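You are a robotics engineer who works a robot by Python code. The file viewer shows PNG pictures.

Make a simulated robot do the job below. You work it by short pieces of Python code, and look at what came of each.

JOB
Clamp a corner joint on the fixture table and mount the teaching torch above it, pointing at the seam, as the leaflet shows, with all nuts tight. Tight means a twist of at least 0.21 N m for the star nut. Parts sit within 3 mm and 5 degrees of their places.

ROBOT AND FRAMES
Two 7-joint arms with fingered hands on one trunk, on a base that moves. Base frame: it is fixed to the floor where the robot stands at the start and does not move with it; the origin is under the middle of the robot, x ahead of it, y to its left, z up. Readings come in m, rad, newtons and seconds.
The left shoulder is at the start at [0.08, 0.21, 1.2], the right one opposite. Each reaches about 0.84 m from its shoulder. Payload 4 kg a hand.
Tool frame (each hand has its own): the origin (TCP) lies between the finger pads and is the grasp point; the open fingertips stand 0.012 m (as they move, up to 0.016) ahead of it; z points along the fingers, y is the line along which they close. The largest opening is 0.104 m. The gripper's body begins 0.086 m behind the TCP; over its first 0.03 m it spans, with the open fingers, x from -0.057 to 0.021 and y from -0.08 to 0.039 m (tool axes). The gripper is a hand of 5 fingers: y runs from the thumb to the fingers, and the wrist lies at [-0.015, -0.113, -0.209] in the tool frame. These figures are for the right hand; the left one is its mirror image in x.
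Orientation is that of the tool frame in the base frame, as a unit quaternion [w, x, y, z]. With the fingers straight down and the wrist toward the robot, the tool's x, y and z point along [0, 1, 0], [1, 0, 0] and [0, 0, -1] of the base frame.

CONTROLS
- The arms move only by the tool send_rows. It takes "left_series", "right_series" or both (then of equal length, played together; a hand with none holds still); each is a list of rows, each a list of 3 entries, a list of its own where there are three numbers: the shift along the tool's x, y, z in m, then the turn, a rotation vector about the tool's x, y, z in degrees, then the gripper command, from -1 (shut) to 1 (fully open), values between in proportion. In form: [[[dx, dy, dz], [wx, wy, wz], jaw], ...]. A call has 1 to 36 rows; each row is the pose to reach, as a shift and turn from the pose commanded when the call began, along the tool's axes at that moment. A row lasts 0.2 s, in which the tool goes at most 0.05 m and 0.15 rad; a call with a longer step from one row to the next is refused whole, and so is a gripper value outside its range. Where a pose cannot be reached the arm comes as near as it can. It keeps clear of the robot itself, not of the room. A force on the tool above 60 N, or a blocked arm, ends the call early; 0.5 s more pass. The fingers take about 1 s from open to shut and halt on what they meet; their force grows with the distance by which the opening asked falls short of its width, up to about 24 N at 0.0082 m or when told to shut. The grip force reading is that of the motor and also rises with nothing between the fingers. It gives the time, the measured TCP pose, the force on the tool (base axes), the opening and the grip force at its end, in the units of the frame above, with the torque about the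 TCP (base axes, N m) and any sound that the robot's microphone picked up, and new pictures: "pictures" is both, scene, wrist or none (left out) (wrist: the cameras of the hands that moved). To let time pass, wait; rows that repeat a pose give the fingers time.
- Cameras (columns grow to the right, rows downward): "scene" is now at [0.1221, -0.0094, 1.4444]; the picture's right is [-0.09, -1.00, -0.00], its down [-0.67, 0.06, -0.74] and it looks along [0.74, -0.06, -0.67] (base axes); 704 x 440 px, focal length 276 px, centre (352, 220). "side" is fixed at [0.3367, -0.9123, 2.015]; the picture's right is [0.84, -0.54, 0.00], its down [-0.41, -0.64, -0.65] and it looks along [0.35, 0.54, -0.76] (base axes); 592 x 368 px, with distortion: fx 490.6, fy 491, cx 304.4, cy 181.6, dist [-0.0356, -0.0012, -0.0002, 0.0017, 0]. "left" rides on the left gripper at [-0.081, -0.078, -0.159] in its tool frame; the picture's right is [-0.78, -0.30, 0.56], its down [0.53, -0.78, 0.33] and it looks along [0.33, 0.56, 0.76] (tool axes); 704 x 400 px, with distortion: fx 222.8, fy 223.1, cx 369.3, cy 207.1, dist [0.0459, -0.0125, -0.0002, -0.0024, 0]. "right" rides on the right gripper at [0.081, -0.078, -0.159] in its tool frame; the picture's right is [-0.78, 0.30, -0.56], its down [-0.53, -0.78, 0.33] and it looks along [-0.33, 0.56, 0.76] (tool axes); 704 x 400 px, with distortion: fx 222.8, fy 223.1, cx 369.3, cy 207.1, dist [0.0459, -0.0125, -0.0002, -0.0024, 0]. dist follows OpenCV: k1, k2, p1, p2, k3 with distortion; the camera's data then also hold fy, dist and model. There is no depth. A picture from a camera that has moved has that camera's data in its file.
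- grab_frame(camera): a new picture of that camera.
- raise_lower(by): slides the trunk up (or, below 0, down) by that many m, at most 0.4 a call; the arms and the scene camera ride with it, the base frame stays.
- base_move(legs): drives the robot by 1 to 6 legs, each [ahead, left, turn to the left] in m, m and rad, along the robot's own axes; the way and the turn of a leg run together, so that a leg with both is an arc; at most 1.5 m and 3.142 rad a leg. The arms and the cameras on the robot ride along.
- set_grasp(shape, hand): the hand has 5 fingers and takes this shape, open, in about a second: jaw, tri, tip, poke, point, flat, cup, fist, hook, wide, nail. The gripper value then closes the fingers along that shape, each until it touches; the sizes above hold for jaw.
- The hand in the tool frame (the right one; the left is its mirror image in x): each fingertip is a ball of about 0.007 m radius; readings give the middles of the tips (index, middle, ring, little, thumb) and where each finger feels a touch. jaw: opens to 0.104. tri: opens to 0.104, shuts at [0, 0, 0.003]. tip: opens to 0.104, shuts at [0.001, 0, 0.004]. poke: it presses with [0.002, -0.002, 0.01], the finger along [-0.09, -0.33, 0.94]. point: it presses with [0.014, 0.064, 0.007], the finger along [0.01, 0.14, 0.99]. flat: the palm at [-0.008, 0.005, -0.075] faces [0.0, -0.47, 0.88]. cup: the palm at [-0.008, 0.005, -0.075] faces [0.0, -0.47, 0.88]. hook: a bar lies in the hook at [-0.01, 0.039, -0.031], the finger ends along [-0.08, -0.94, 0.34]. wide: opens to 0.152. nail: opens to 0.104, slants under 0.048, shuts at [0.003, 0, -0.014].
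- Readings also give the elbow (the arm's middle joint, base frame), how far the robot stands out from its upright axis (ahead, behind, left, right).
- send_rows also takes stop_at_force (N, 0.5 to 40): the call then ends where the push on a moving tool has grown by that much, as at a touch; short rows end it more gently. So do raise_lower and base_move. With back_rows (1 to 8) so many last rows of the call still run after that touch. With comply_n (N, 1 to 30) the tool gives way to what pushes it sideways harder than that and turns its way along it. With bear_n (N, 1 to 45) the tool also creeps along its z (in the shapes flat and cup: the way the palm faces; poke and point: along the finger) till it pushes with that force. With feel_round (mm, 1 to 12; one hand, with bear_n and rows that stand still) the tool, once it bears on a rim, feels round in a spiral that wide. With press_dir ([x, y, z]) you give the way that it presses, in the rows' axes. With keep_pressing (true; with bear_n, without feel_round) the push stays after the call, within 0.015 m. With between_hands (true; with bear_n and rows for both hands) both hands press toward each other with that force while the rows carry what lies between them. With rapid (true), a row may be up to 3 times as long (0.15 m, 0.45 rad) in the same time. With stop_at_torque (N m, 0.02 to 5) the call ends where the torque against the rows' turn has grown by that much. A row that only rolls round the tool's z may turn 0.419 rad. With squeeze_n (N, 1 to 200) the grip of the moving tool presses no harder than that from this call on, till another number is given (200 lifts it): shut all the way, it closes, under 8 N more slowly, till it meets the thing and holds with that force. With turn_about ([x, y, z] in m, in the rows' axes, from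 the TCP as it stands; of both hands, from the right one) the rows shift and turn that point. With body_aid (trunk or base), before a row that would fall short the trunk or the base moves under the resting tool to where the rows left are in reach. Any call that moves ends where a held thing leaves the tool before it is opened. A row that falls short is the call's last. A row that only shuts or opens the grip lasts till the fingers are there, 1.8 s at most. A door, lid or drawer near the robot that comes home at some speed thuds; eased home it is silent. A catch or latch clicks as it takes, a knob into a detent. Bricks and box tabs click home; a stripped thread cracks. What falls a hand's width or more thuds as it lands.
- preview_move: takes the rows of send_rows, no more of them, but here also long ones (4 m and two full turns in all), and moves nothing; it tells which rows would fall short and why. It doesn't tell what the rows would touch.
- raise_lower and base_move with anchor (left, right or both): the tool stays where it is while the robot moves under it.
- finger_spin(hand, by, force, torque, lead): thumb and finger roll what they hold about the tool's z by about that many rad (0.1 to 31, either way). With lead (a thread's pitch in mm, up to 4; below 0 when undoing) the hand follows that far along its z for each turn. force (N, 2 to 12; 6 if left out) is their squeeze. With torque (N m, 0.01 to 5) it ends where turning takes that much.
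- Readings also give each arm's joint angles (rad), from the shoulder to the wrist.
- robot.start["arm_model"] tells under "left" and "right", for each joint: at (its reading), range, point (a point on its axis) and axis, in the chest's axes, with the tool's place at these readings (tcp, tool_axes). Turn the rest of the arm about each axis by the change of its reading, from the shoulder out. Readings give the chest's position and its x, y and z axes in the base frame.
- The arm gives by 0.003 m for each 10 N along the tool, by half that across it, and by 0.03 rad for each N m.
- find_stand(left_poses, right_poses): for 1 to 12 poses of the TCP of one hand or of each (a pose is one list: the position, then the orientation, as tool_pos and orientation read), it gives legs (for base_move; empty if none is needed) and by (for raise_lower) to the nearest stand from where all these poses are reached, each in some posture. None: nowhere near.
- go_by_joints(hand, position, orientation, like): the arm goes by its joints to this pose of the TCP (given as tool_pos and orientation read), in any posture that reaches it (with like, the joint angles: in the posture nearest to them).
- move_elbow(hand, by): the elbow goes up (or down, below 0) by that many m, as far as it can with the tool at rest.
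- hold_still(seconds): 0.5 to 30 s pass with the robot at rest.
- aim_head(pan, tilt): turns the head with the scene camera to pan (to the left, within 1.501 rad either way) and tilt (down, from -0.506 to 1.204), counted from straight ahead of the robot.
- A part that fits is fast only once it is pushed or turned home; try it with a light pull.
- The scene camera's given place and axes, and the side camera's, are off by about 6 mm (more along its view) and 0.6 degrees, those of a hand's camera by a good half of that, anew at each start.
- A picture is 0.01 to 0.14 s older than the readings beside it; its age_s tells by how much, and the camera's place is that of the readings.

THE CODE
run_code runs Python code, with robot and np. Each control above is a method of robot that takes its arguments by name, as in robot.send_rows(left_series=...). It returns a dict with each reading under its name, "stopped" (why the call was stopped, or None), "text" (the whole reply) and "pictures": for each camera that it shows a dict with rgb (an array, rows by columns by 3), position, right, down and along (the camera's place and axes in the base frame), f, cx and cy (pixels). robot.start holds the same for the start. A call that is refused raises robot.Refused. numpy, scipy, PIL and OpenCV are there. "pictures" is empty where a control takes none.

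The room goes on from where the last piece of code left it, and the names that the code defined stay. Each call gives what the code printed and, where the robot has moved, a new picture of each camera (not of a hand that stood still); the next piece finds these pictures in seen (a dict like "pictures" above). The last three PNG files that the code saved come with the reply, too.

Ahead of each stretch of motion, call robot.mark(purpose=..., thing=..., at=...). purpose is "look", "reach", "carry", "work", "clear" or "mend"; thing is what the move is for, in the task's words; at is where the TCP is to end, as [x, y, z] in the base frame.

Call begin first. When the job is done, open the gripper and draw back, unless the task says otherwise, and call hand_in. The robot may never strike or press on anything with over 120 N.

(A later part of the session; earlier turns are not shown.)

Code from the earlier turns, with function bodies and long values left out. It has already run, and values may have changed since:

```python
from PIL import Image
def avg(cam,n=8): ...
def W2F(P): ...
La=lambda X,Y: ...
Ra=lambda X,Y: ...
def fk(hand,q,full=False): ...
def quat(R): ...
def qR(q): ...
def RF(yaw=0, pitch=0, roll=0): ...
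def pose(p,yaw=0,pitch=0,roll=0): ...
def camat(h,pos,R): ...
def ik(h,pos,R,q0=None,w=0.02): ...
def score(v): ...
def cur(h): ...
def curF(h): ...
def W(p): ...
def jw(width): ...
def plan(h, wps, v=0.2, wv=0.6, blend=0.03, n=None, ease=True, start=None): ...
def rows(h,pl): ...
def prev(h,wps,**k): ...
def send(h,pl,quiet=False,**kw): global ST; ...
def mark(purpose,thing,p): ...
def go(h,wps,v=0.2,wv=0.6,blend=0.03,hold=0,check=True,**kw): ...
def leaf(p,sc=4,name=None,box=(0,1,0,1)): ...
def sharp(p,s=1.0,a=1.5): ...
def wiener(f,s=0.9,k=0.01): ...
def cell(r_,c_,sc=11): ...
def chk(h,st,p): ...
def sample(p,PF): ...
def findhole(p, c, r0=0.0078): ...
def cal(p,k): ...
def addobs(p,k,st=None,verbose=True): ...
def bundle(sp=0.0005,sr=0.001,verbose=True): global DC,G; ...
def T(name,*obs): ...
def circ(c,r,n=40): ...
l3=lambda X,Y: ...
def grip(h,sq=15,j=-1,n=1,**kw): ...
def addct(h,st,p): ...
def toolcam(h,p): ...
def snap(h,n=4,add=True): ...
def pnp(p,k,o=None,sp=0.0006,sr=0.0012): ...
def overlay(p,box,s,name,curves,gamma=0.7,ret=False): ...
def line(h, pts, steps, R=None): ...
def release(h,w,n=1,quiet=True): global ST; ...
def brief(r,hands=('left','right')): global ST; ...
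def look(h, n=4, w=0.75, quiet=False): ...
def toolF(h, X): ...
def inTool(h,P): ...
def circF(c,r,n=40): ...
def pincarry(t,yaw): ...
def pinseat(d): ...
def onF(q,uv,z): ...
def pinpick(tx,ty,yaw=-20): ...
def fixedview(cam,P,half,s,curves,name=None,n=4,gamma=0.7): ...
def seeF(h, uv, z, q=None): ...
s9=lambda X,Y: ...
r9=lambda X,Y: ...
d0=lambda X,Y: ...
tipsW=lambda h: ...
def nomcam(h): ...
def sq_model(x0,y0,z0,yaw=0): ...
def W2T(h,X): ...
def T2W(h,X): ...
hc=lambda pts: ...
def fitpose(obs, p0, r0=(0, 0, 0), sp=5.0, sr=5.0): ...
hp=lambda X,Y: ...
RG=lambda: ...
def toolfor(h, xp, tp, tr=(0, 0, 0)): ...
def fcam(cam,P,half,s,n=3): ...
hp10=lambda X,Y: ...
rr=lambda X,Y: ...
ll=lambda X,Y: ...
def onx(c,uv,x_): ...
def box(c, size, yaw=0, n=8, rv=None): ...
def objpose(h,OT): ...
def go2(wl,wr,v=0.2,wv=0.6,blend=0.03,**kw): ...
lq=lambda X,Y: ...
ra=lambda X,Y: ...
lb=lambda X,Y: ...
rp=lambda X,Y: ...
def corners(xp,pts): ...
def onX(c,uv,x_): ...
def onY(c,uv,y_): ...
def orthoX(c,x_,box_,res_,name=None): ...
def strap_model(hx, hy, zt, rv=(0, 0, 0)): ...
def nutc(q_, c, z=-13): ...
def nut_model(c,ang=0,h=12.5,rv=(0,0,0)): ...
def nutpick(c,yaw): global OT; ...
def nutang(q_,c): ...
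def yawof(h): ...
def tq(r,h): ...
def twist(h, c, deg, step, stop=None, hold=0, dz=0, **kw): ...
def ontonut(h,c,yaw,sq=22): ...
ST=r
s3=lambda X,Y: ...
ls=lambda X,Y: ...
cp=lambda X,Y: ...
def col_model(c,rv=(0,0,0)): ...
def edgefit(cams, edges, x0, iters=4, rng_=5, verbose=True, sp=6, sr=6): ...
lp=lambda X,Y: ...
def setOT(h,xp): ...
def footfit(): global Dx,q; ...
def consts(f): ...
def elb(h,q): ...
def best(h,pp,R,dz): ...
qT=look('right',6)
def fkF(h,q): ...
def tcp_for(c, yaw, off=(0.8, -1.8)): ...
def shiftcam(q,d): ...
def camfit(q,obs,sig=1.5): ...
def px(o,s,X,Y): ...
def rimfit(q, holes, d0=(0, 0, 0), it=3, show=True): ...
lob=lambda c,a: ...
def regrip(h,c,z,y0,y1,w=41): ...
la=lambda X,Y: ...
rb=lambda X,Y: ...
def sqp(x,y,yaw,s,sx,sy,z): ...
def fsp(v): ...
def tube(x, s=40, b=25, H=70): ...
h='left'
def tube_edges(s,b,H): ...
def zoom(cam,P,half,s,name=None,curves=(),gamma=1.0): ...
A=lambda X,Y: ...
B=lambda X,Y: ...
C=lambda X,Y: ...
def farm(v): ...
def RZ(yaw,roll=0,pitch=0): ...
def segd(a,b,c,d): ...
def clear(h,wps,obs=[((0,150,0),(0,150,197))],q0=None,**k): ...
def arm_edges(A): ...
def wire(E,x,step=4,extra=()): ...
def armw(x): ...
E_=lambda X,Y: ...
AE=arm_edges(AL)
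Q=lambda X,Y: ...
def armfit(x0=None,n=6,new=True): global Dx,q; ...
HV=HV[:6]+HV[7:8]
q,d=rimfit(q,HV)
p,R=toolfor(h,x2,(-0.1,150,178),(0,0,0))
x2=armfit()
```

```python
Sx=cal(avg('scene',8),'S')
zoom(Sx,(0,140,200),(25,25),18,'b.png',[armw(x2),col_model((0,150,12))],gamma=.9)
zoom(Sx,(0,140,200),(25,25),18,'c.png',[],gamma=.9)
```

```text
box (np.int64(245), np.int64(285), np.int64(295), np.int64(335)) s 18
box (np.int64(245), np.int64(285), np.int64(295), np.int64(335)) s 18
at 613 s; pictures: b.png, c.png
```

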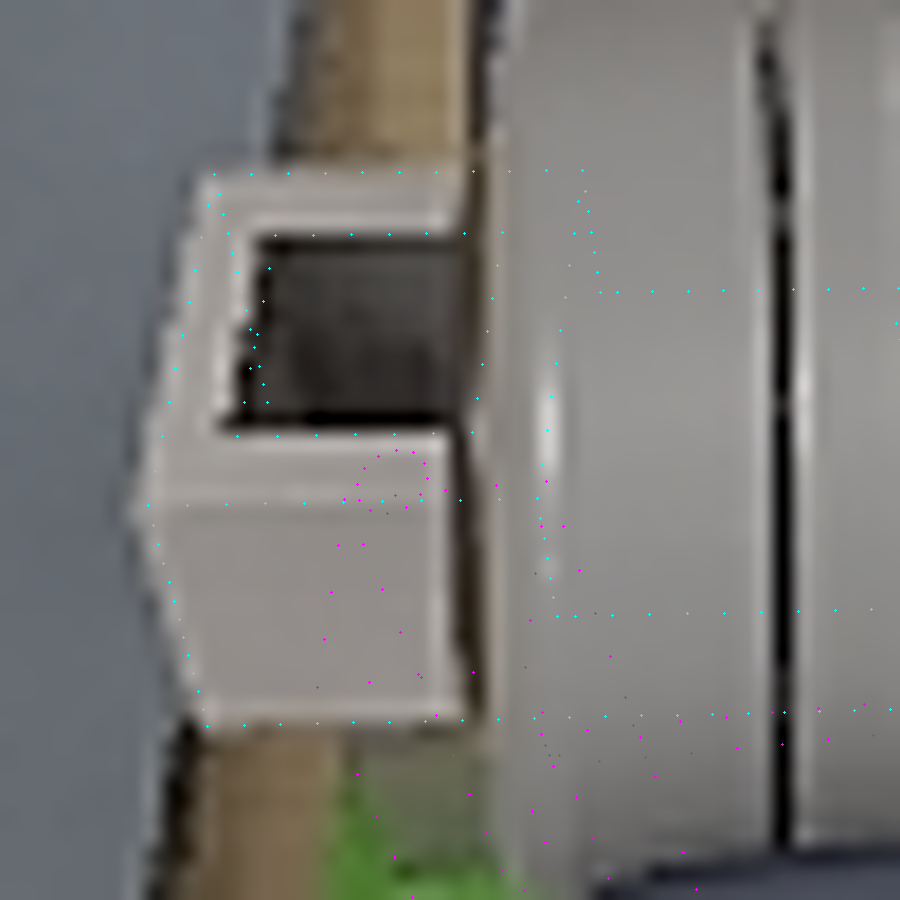

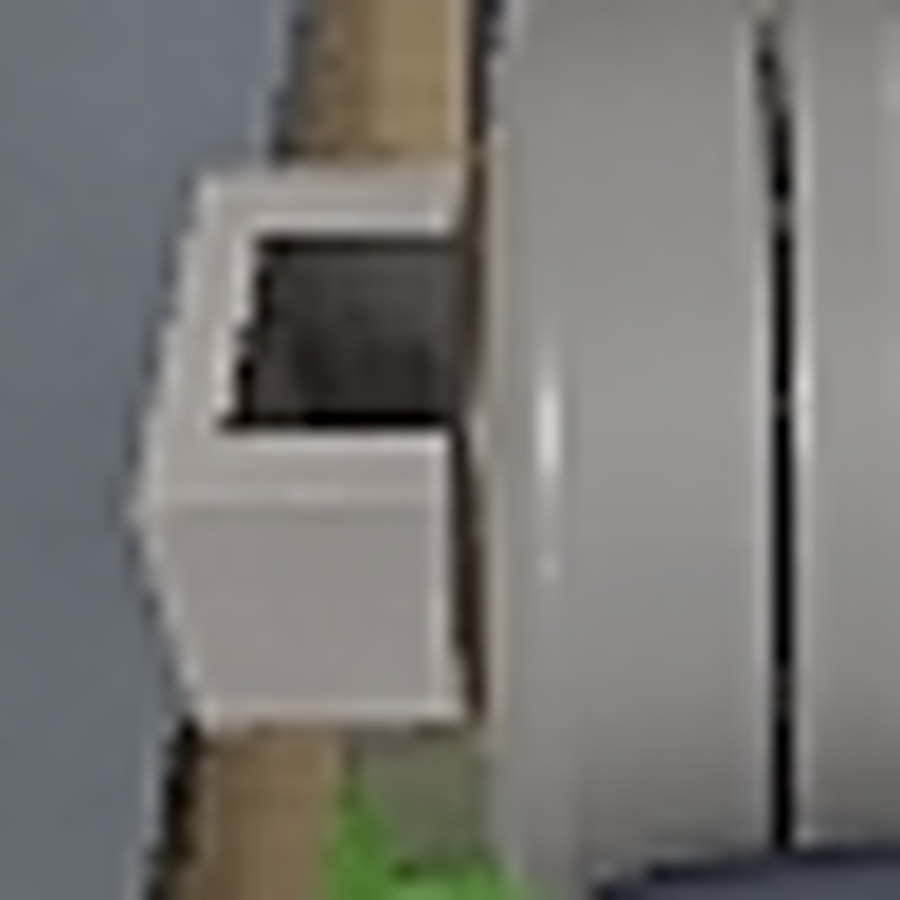

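```python
mark('mend','white arm',(1.5,92,188))
c=curF(h)
r=send(h,line(h,[c+[-0.4,-0.5,2.5],c+[-1.4,-2.2,2.5],c+[-1.4,-2.2,0]],[1.3,0.7,1.3]),stop_at_force=6)
x2=armfit(x0=x2+np.array([-1.2,-2,-3,-3,0,0]))
x2=armfit(x0=x2,new=False)
```

```text
t 614.8
  L F [  1.4  92.6 186.8] ypr [-0.8 -0.2 15.6] f [1.6, 1.2, -3.5] tq [-0.05, -0.05, -0.04] w 31.0 gf 24.0
  > left_touch: [[-0.0088, 0.0198, 0.0045], [0.0095, 0.0201, 0.0038], -, -, [-0.001, -0.0221, 0.0028]]
  look 2 holes; cam-reading [-0.7 -0.7  0.6] -> F [  0.9  92.1 187.2]
pred [ -0.29 149.06 176.2    2.97  -0.44  -1.29]
edgefit [ -0.74 148.76 174.17   2.2   -0.52  -1.34] n 87 inl 0.82
edgefit [ -0.72 148.76 174.17   2.21  -0.53  -1.33] n 149 inl 0.79
pred [ -0.72 148.76 174.17   2.21  -0.53  -1.33]
edgefit [ -0.72 148.73 174.08   2.14  -0.52  -1.35] n 87 inl 0.82
edgefit [ -0.73 148.78 174.19   2.23  -0.54  -1.32] n 149 inl 0.79
at 615 s; pictures: scene, side, a.png
```

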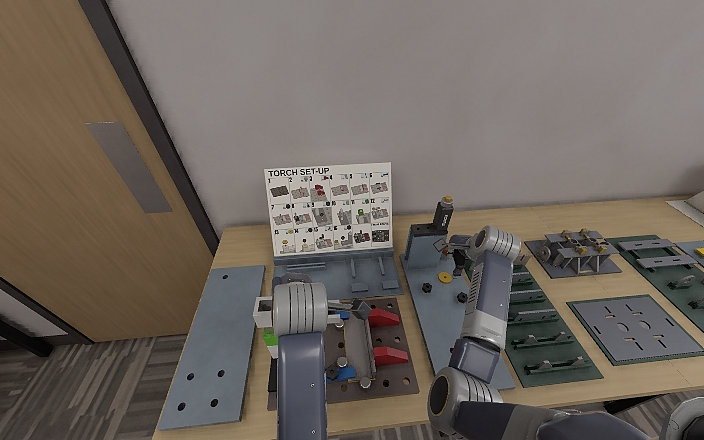

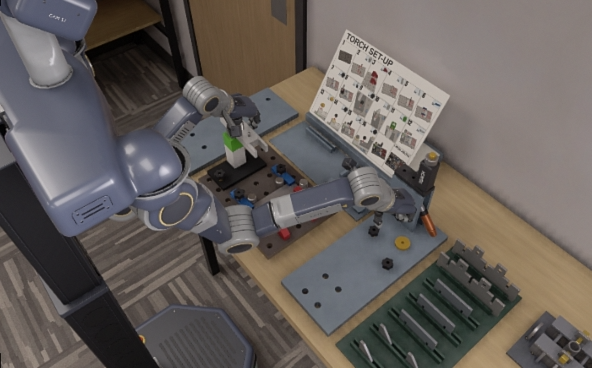

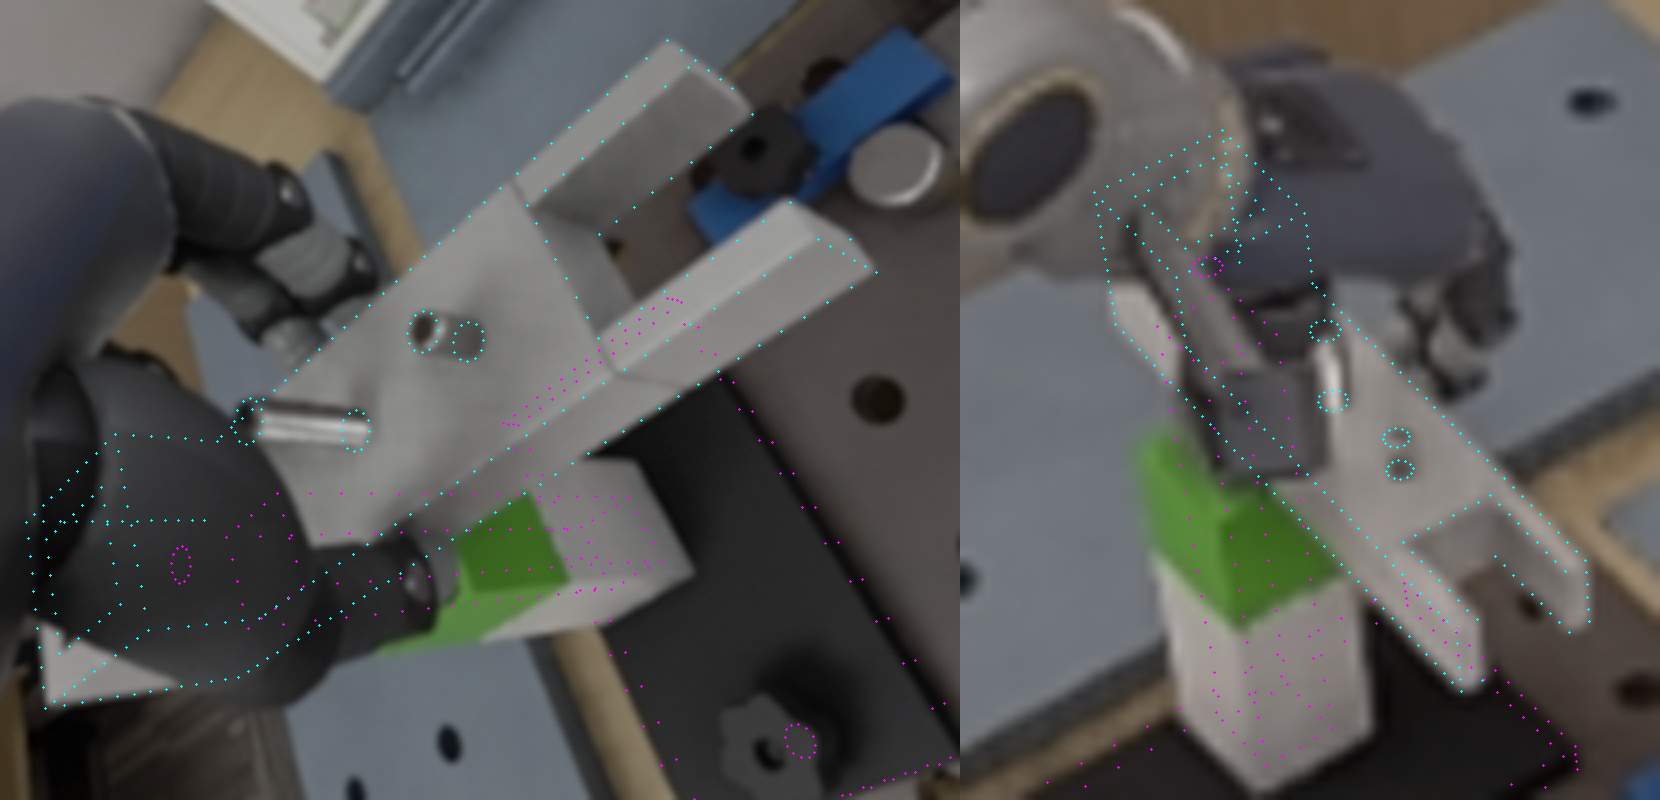

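```python
mark('carry','white arm',(2,93,140))
OT=setOT(h,x2)
p,R=toolfor(h,x2,(-0.2,149.3,168),(0.4,-0.2,-0.5))
r=send(h,line(h,[p,p+[0,0,-15]],[1.5,2.5],R=R),stop_at_force=3.5)
x2=armfit()
```

```text
t 617.1
  L F [  1.9  93.3 167.8] ypr [-0.2 -0.6 14. ] f [-0.7, -0.9, -4.4] tq [-0.05, 0.01, -0.01] w 31.0 gf 23.6
  > left_touch: [[-0.0084, 0.0203, 0.0042], [0.0093, 0.0201, 0.0035], -, -, [-0.0004, -0.0222, 0.0028]]
  look 3 holes; cam-reading [ 0.5 -0.4  0.9] -> F [  2.3  93.  168.4]
pred [ -0.11 149.18 153.7    0.48  -0.13  -0.64]
edgefit [ -0.36 148.89 152.25  -0.71  -0.16  -0.09] n 90 inl 0.77
edgefit [ -0.32 148.84 152.15  -0.69  -0.2   -0.06] n 150 inl 0.79
at 617 s; pictures: scene, left, side, a.png
```

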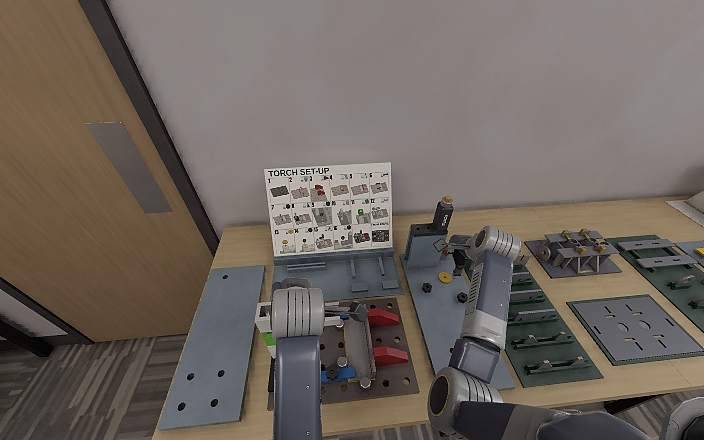

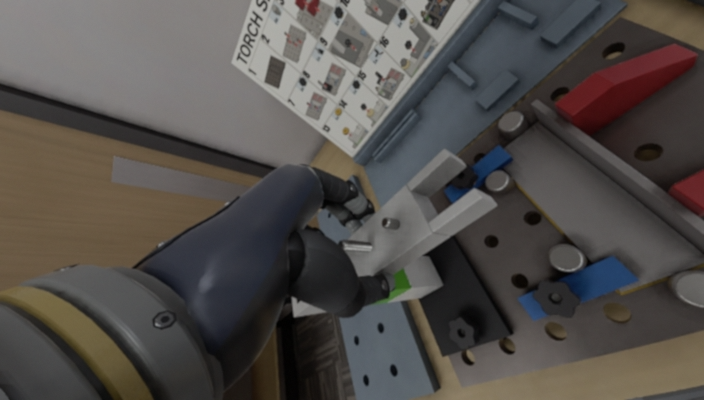

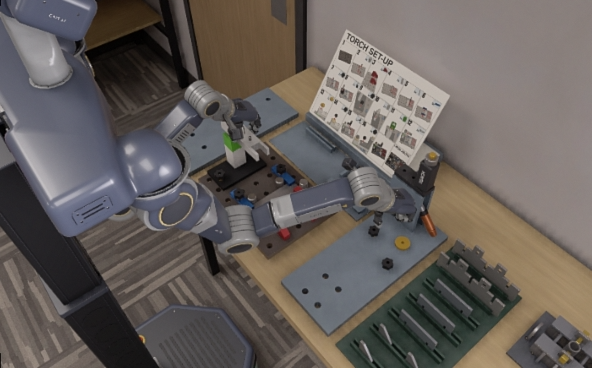

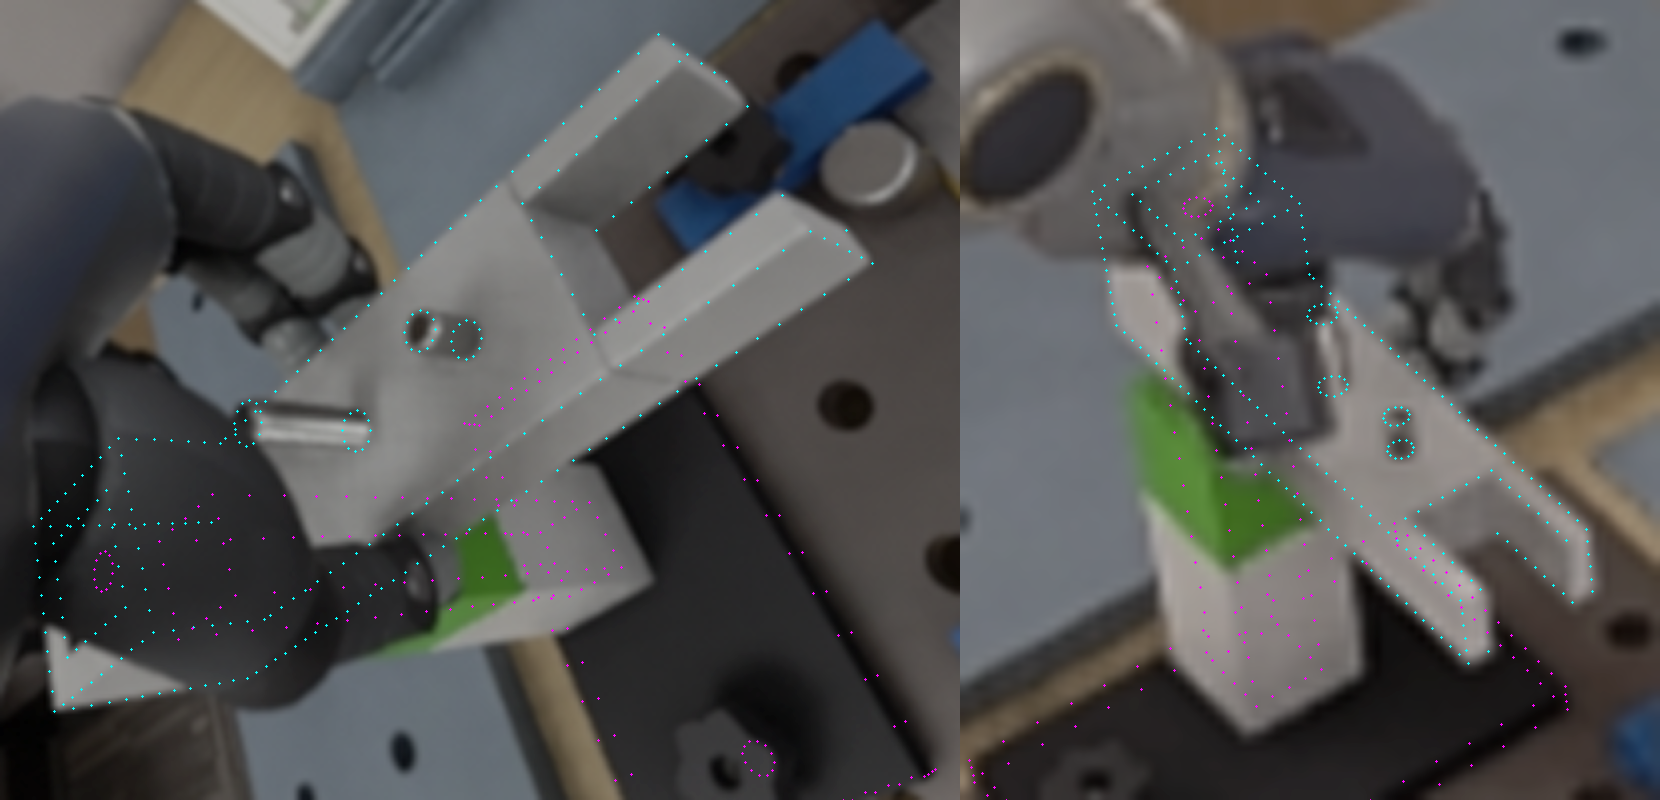

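```python
c=curF(h); OT=setOT(h,x2)
p,R=toolfor(h,x2,(-0.3,148.9,131),(-0.1,0,0))
r=send(h,line(h,[p,p+[0,0,-7.5]],[4,1.2],R=R),stop_at_force=5)
x2=armfit()
```

```text
t 620.0 STOP: stopped in row 12 (left hand): the force on the tool changed by as much as was asked; the commanded pose now l
  L F [  3.6  93.7 143.2] ypr [-0.  -0.8 14.1] f [-1.8, 1.1, -3.5] tq [0.01, -0.07, 0.06] w 31.3 gf 24.0
  > left_touch: [[-0.0088, 0.0195, 0.004], [0.0087, 0.0184, 0.003], -, -, [-0.0003, -0.0229, 0.0033]]
  look 2 holes; cam-reading [-0.8 -1.4  0.3] -> F [  2.9  92.7 143.4]
pred [  0.14 148.67 127.37  -0.44  -0.02   0.04]
edgefit [ -0.23 149.11 128.63   0.79  -0.52  -0.17] n 90 inl 0.8
edgefit [ -0.22 149.17 128.72   0.93  -0.56  -0.13] n 150 inl 0.81
at 620 s; pictures: scene, left, side, a.png
```

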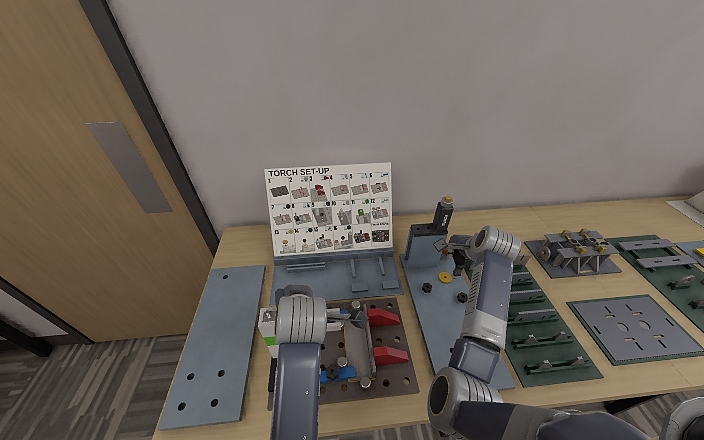

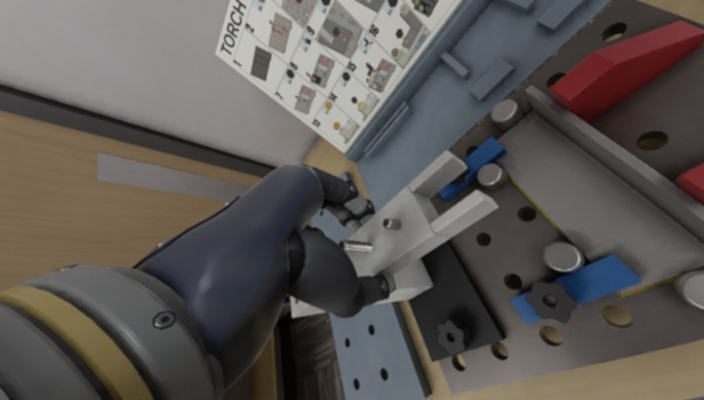

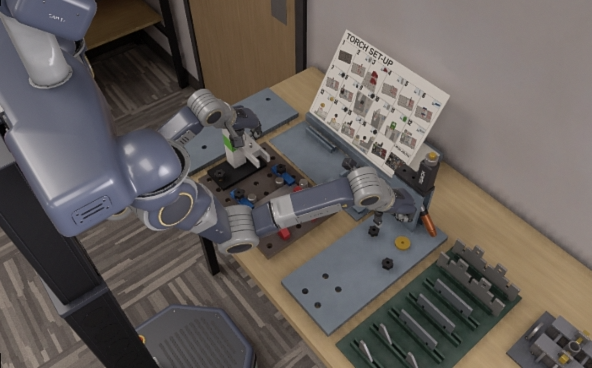

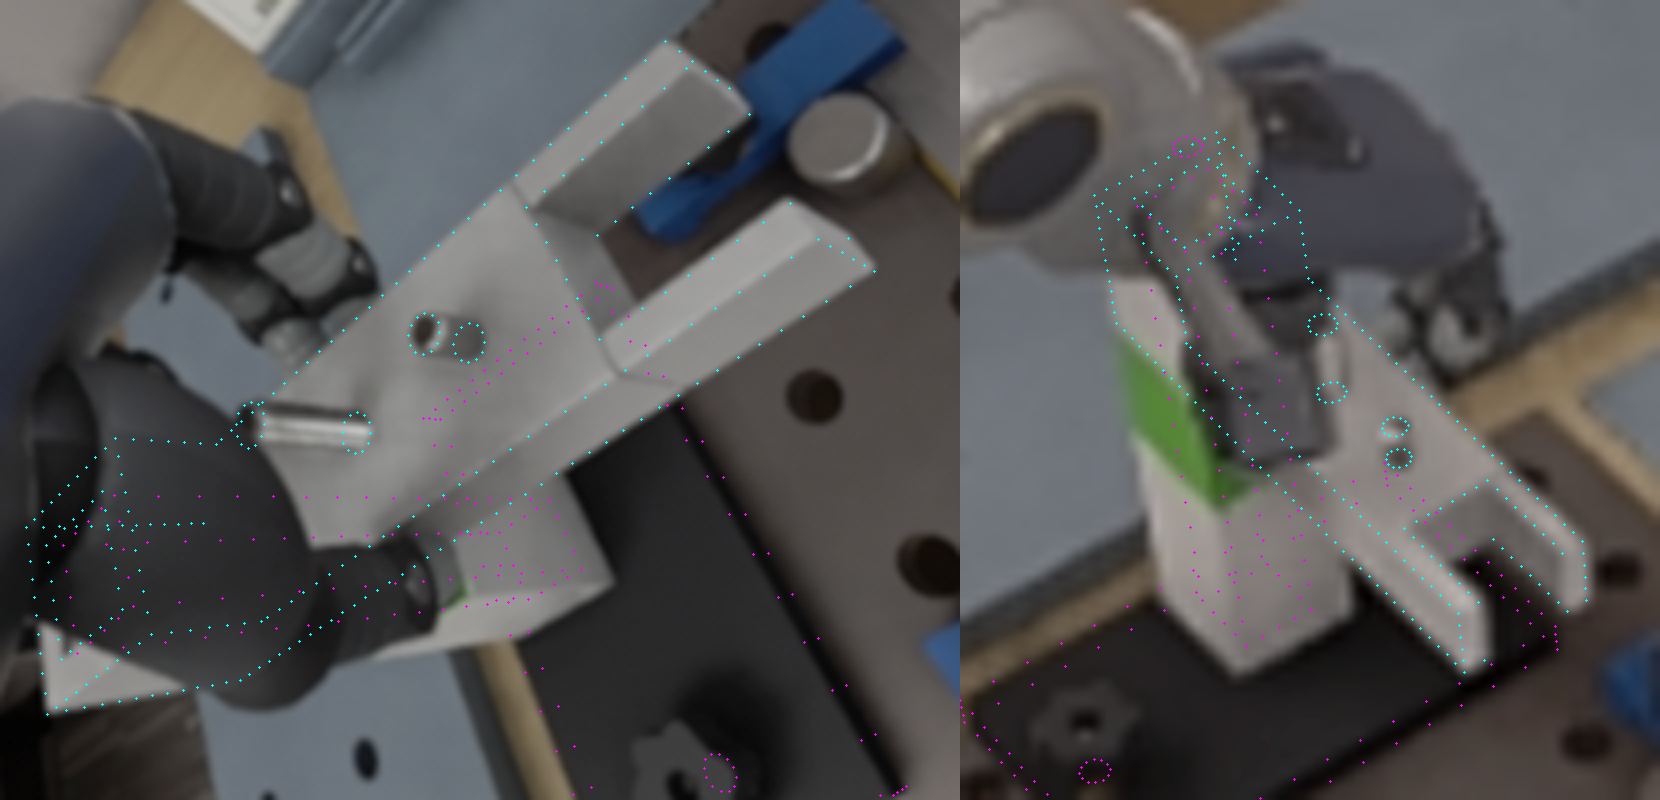

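```python
qW=look('right',8); S2=cal(avg('scene',8),'S'); D2=cal(avg('side',8),'D')
overlay(qW,(260,0,580,280),4,'a.png',[circF((200,-359.5,-28),21),circF((200,-359.5,-34.5),21),circF((274.4,-261.8,132.5),4),circF((275,-293.3,132.5),4)],gamma=.7)
zoom(qT,(274,-330,110),(90,85),6,'b.png',[circF((200,-359.5,-28),21),circF((274.4,-261.8,132.5),4),circF((275,-293.3,132.5),4)],gamma=.7)
zoom(D2,(274,-330,110),(40,55),9,'c.png',[circF((200,-359.5,-28),21),circF((274.4,-261.8,132.5),4),circF((275,-293.3,132.5),4)],gamma=.7)
```

```text
look 0 holes; cam-reading [-0.1 -0.1 -1.1] -> F [ 153.3 -334.3   99. ]
box (np.int64(293), np.int64(41), np.int64(473), np.int64(211)) s 6
box (np.int64(381), np.int64(135), np.int64(461), np.int64(245)) s 9
at 620 s; pictures: a.png, b.png, c.png
```

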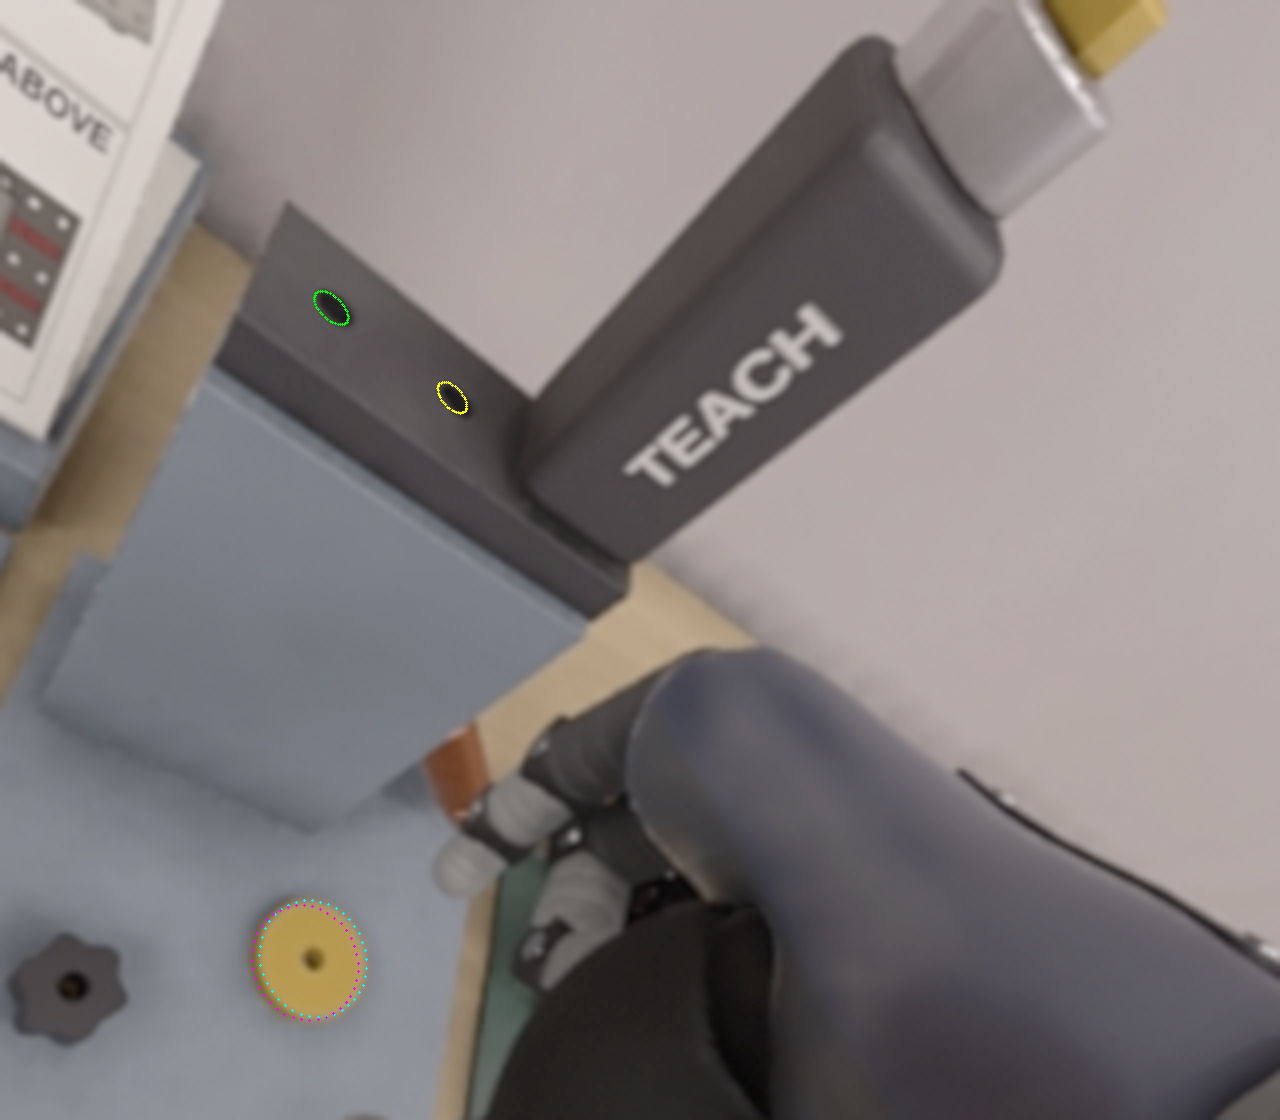

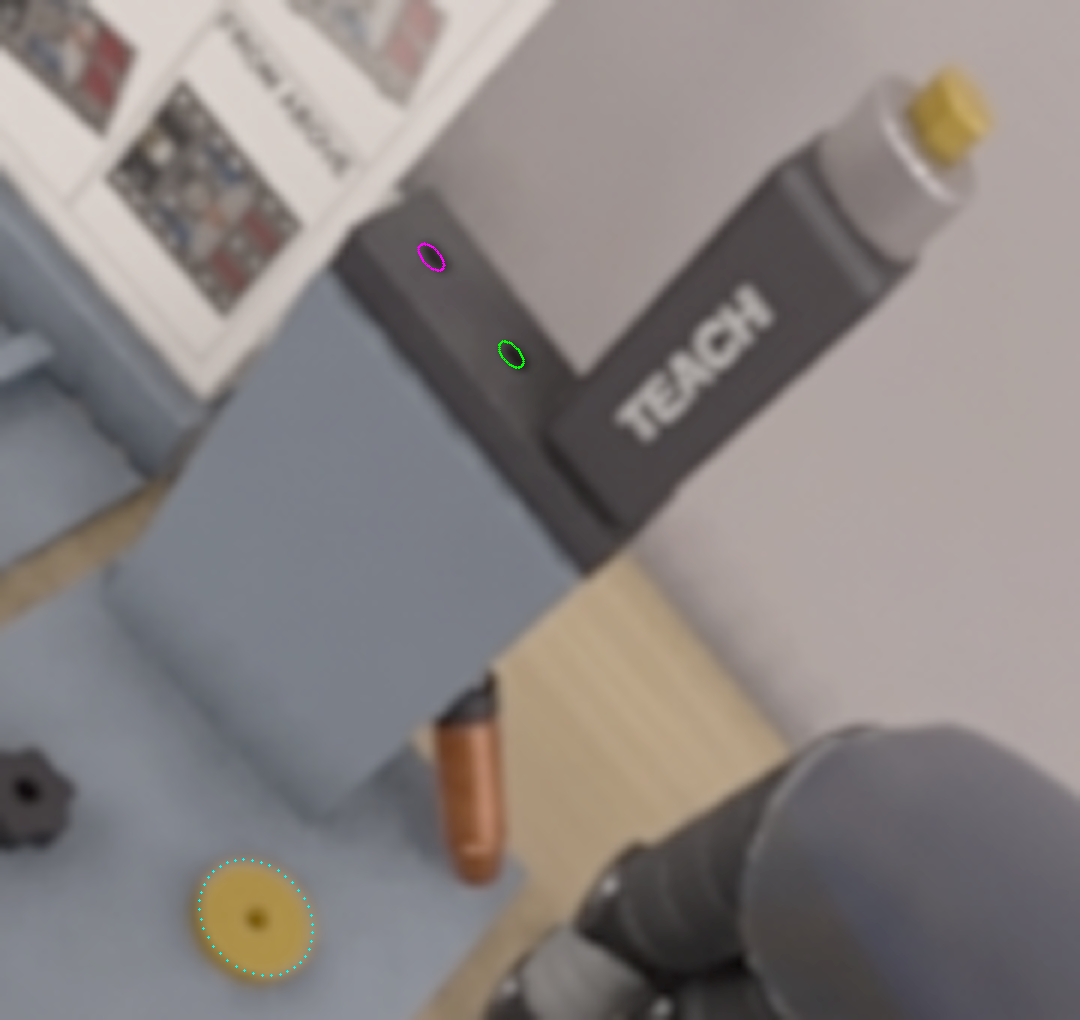

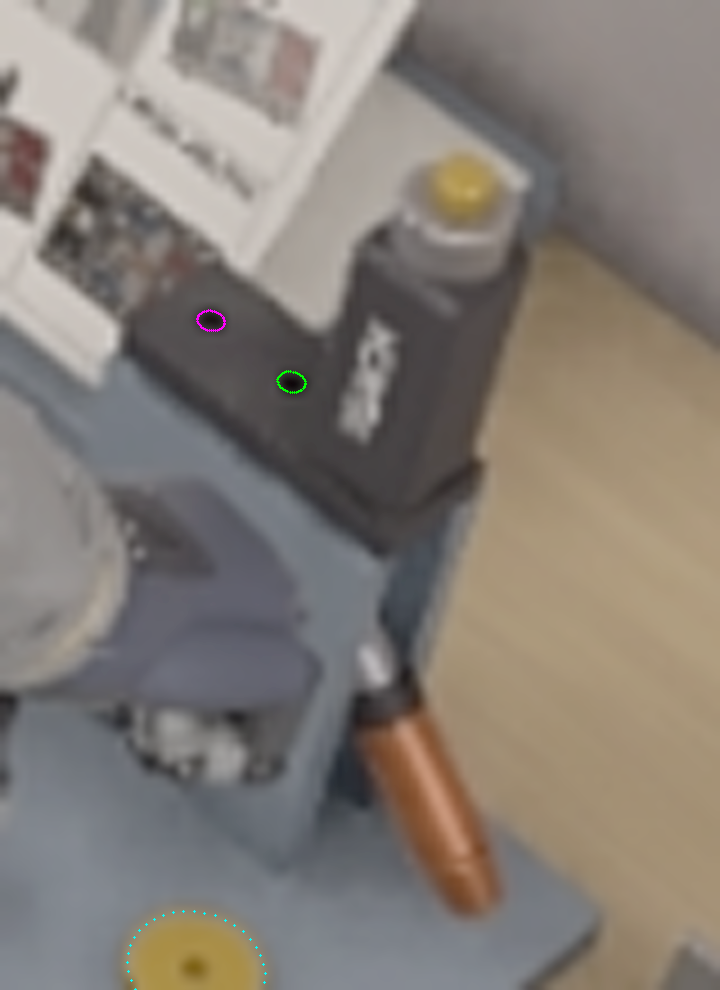

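```python
mark('clear','white arm',(-10,370,200))
release('left',60)
mark('reach','yellow washer',(201,-359.7,-22))
r=go2([((3,88,200),RF(0,0,12),jw(60)),((0,100,245),RF(0,0,5),jw(60)),((-10,230,250),RF(0,0,0),jw(55)),((-10,370,200),RF(0,0,0),jw(50))],[((196,-358,40),RF(-10),jw(55)),((201,-359.7,-6),RF(-10),jw(55))],v=0.16,blend=0.025)
print(elb('left',ST['left_joint angles']))
q=look('right',6)
def holec(q,c,z,rad=4.5,dark=True):
    return nutc(q,c,z)
cw=nutc(q,(200,-359.5),-28.3); print(cw)
zoom(q,(200,-360,-25),(60,60),7,'a.png',[circF((cw[0],cw[1],-28.3),21),circF((cw[0],cw[1],-34.5),21),circF((cw[0],cw[1],-28.3),4.3),np.array(tipsW('right'))],gamma=.8)
Dx=cal(avg('side',8),'D'); Sx=cal(avg('scene',8),'S')
x2=edgefit([(Sx,1,[0,1,2,3,4,5,6,7,8,10,11,12,13]),(Dx,1,[0,1,2,3,4,5,6,7,8,10,11,12,13,14,15,16])],AE,np.array([0,149.5,126.5,1,0,0.]),rng_=2,sp=2,sr=2)
a=zoom(Dx,(0,90,140),(40,40),9,None,[armw(x2)],gamma=.9); b=zoom(Sx,(0,90,140),(45,40),9,None,[armw(x2)],gamma=.9)
Image.fromarray(np.hstack([a,b])).save('b.png')
```

```text
t 625.6
  L F [ -9.1 370.3 202.5] ypr [-0.2  0.1  0.4] f [-0.1, 0.6, 0.1] tq [0.02, 0.01, -0.03] w 50.9 gf 0.1
  R F [ 201.3 -356.6   -6.1] ypr [-10.2   0.2   0. ] f [-0.7, 0.2, 0.4] tq [-0.02, -0.03, -0.02] w 54.3 gf 0.1
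[array([-151.,  120.,  273.]), array([-126.,  385.,  412.])]
  look 0 holes; cam-reading [-0.3 -1.2 -0.5] -> F [ 201.1 -357.1   -6.4]
[ 199.4313 -359.4294]
box (np.int64(297), np.int64(192), np.int64(417), np.int64(312)) s 7
edgefit [  0.23 150.36 127.64   1.13   0.49  -0.09] n 198 inl 0.96
box (np.int64(203), np.int64(102), np.int64(283), np.int64(182)) s 9
box (np.int64(254), np.int64(282), np.int64(344), np.int64(362)) s 9
at 626 s; pictures: scene, right, left, side, a.png, b.png
```

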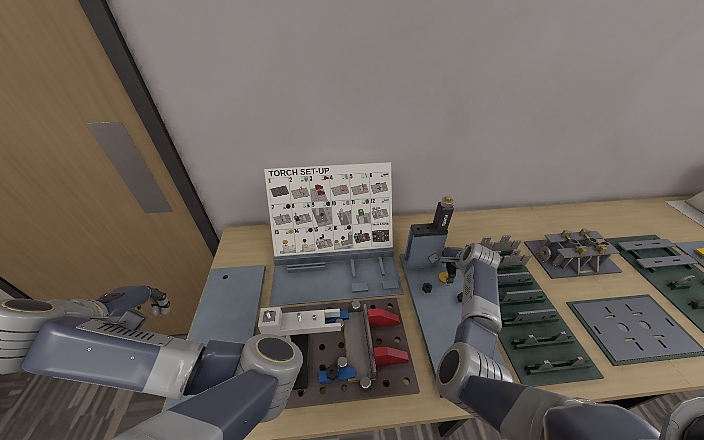

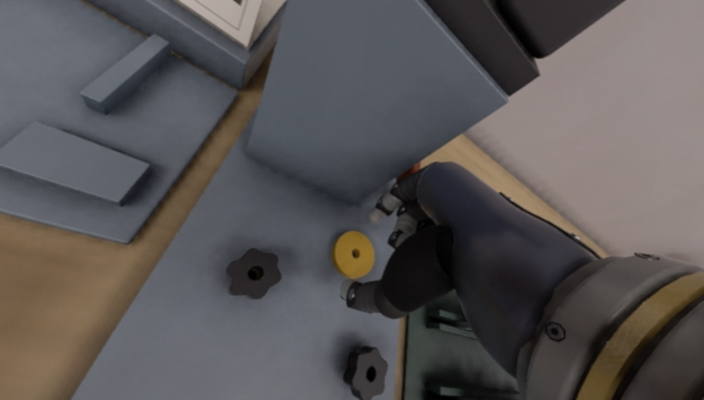

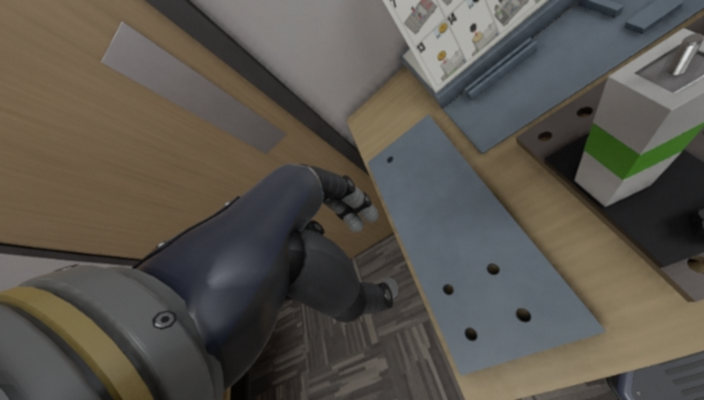

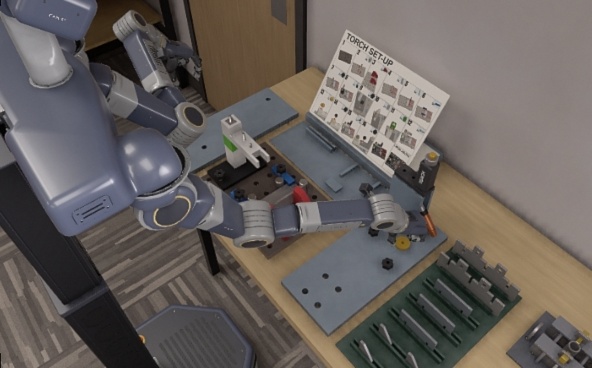

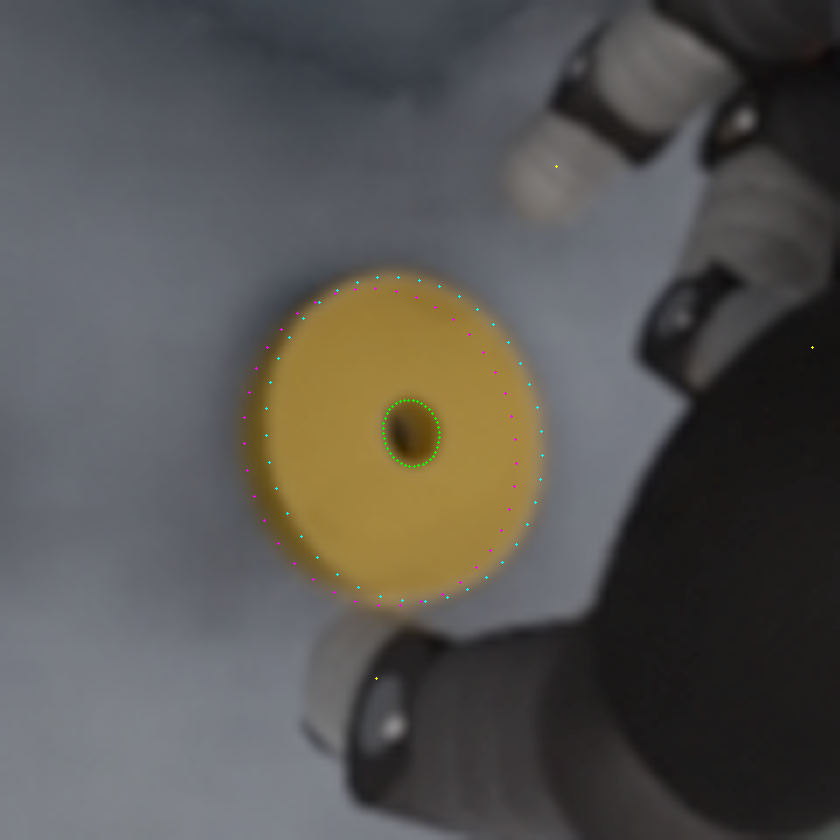

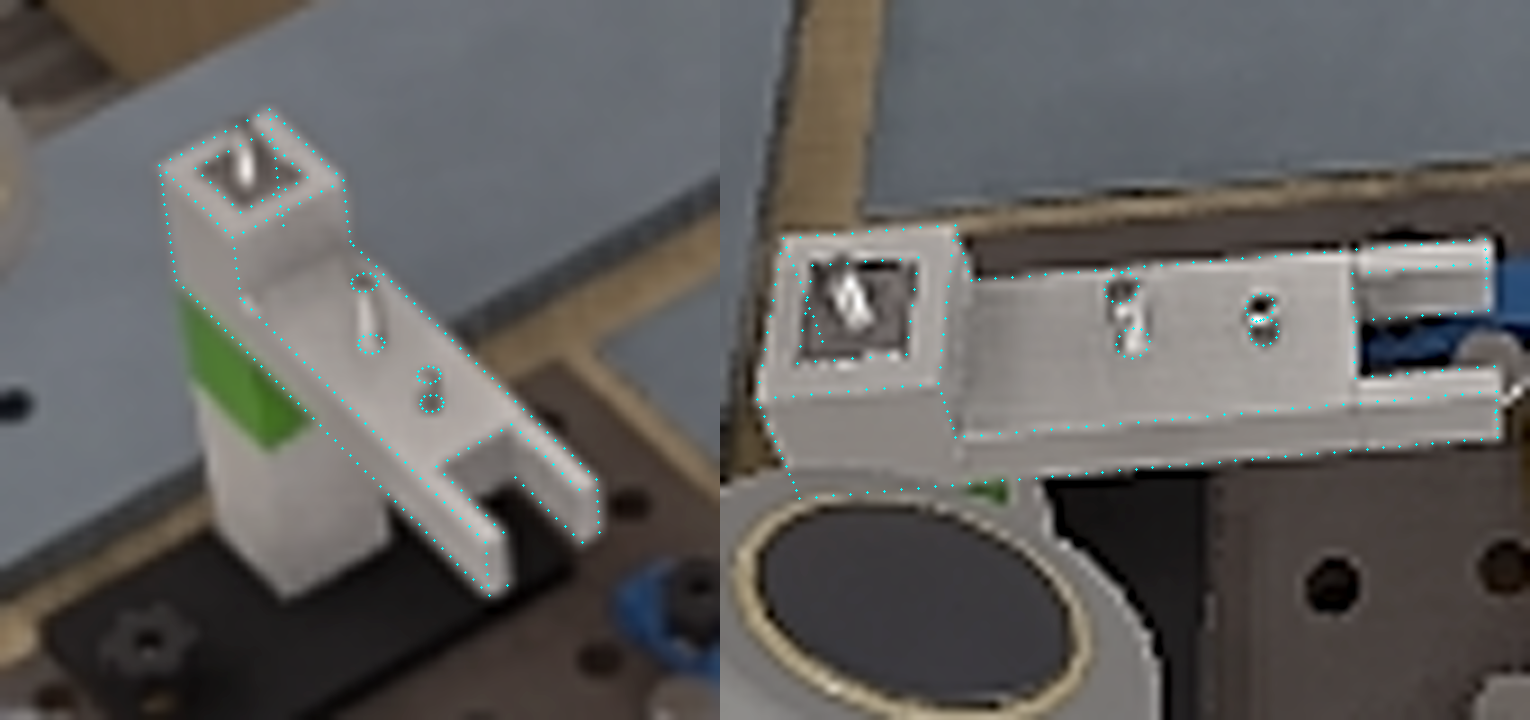

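```python
h='right'
pl=line(h,[(200.6,-359.9,-15),(200.6,-359.9,-24.5)],[3,1.2],R=RF(-10))
r=send(h,pl,stop_at_force=2.5)
print(np.round(W2F(np.array(tipsW('right')))*1000,1)[[0,4]])
q=look('right',5)
cw=nutc(q,(200,-359.5),-28.3); print(cw)
zoom(q,(200,-360,-25),(60,60),7,'a.png',[circF((cw[0],cw[1],-28.3),21.5),circF((cw[0],cw[1],-34.5),21.5),circF((cw[0],cw[1],-28.3),4.3),np.array(tipsW('right'))],gamma=.8)
```

```text
t 628.3
  R F [ 201.5 -359.9  -22.9] ypr [-10.2   0.3   0. ] f [0.1, -0.6, -0.2] tq [0.01, -0.02, -0.01] w 54.4 gf 0.1
  > right_touch: [[0.0027, 0.038, 0.0117], -, -, -, -]
[[ 236.4 -366.1  -27.1]
 [ 166.1 -353.8  -26.5]]
  look 0 holes; cam-reading [-1.   0.3 -0.5] -> F [ 201.  -359.7  -23.1]
[ 199.264  -358.1905]
box (np.int64(306), np.int64(187), np.int64(426), np.int64(307)) s 7
at 628 s; pictures: scene, right, side, a.png
```

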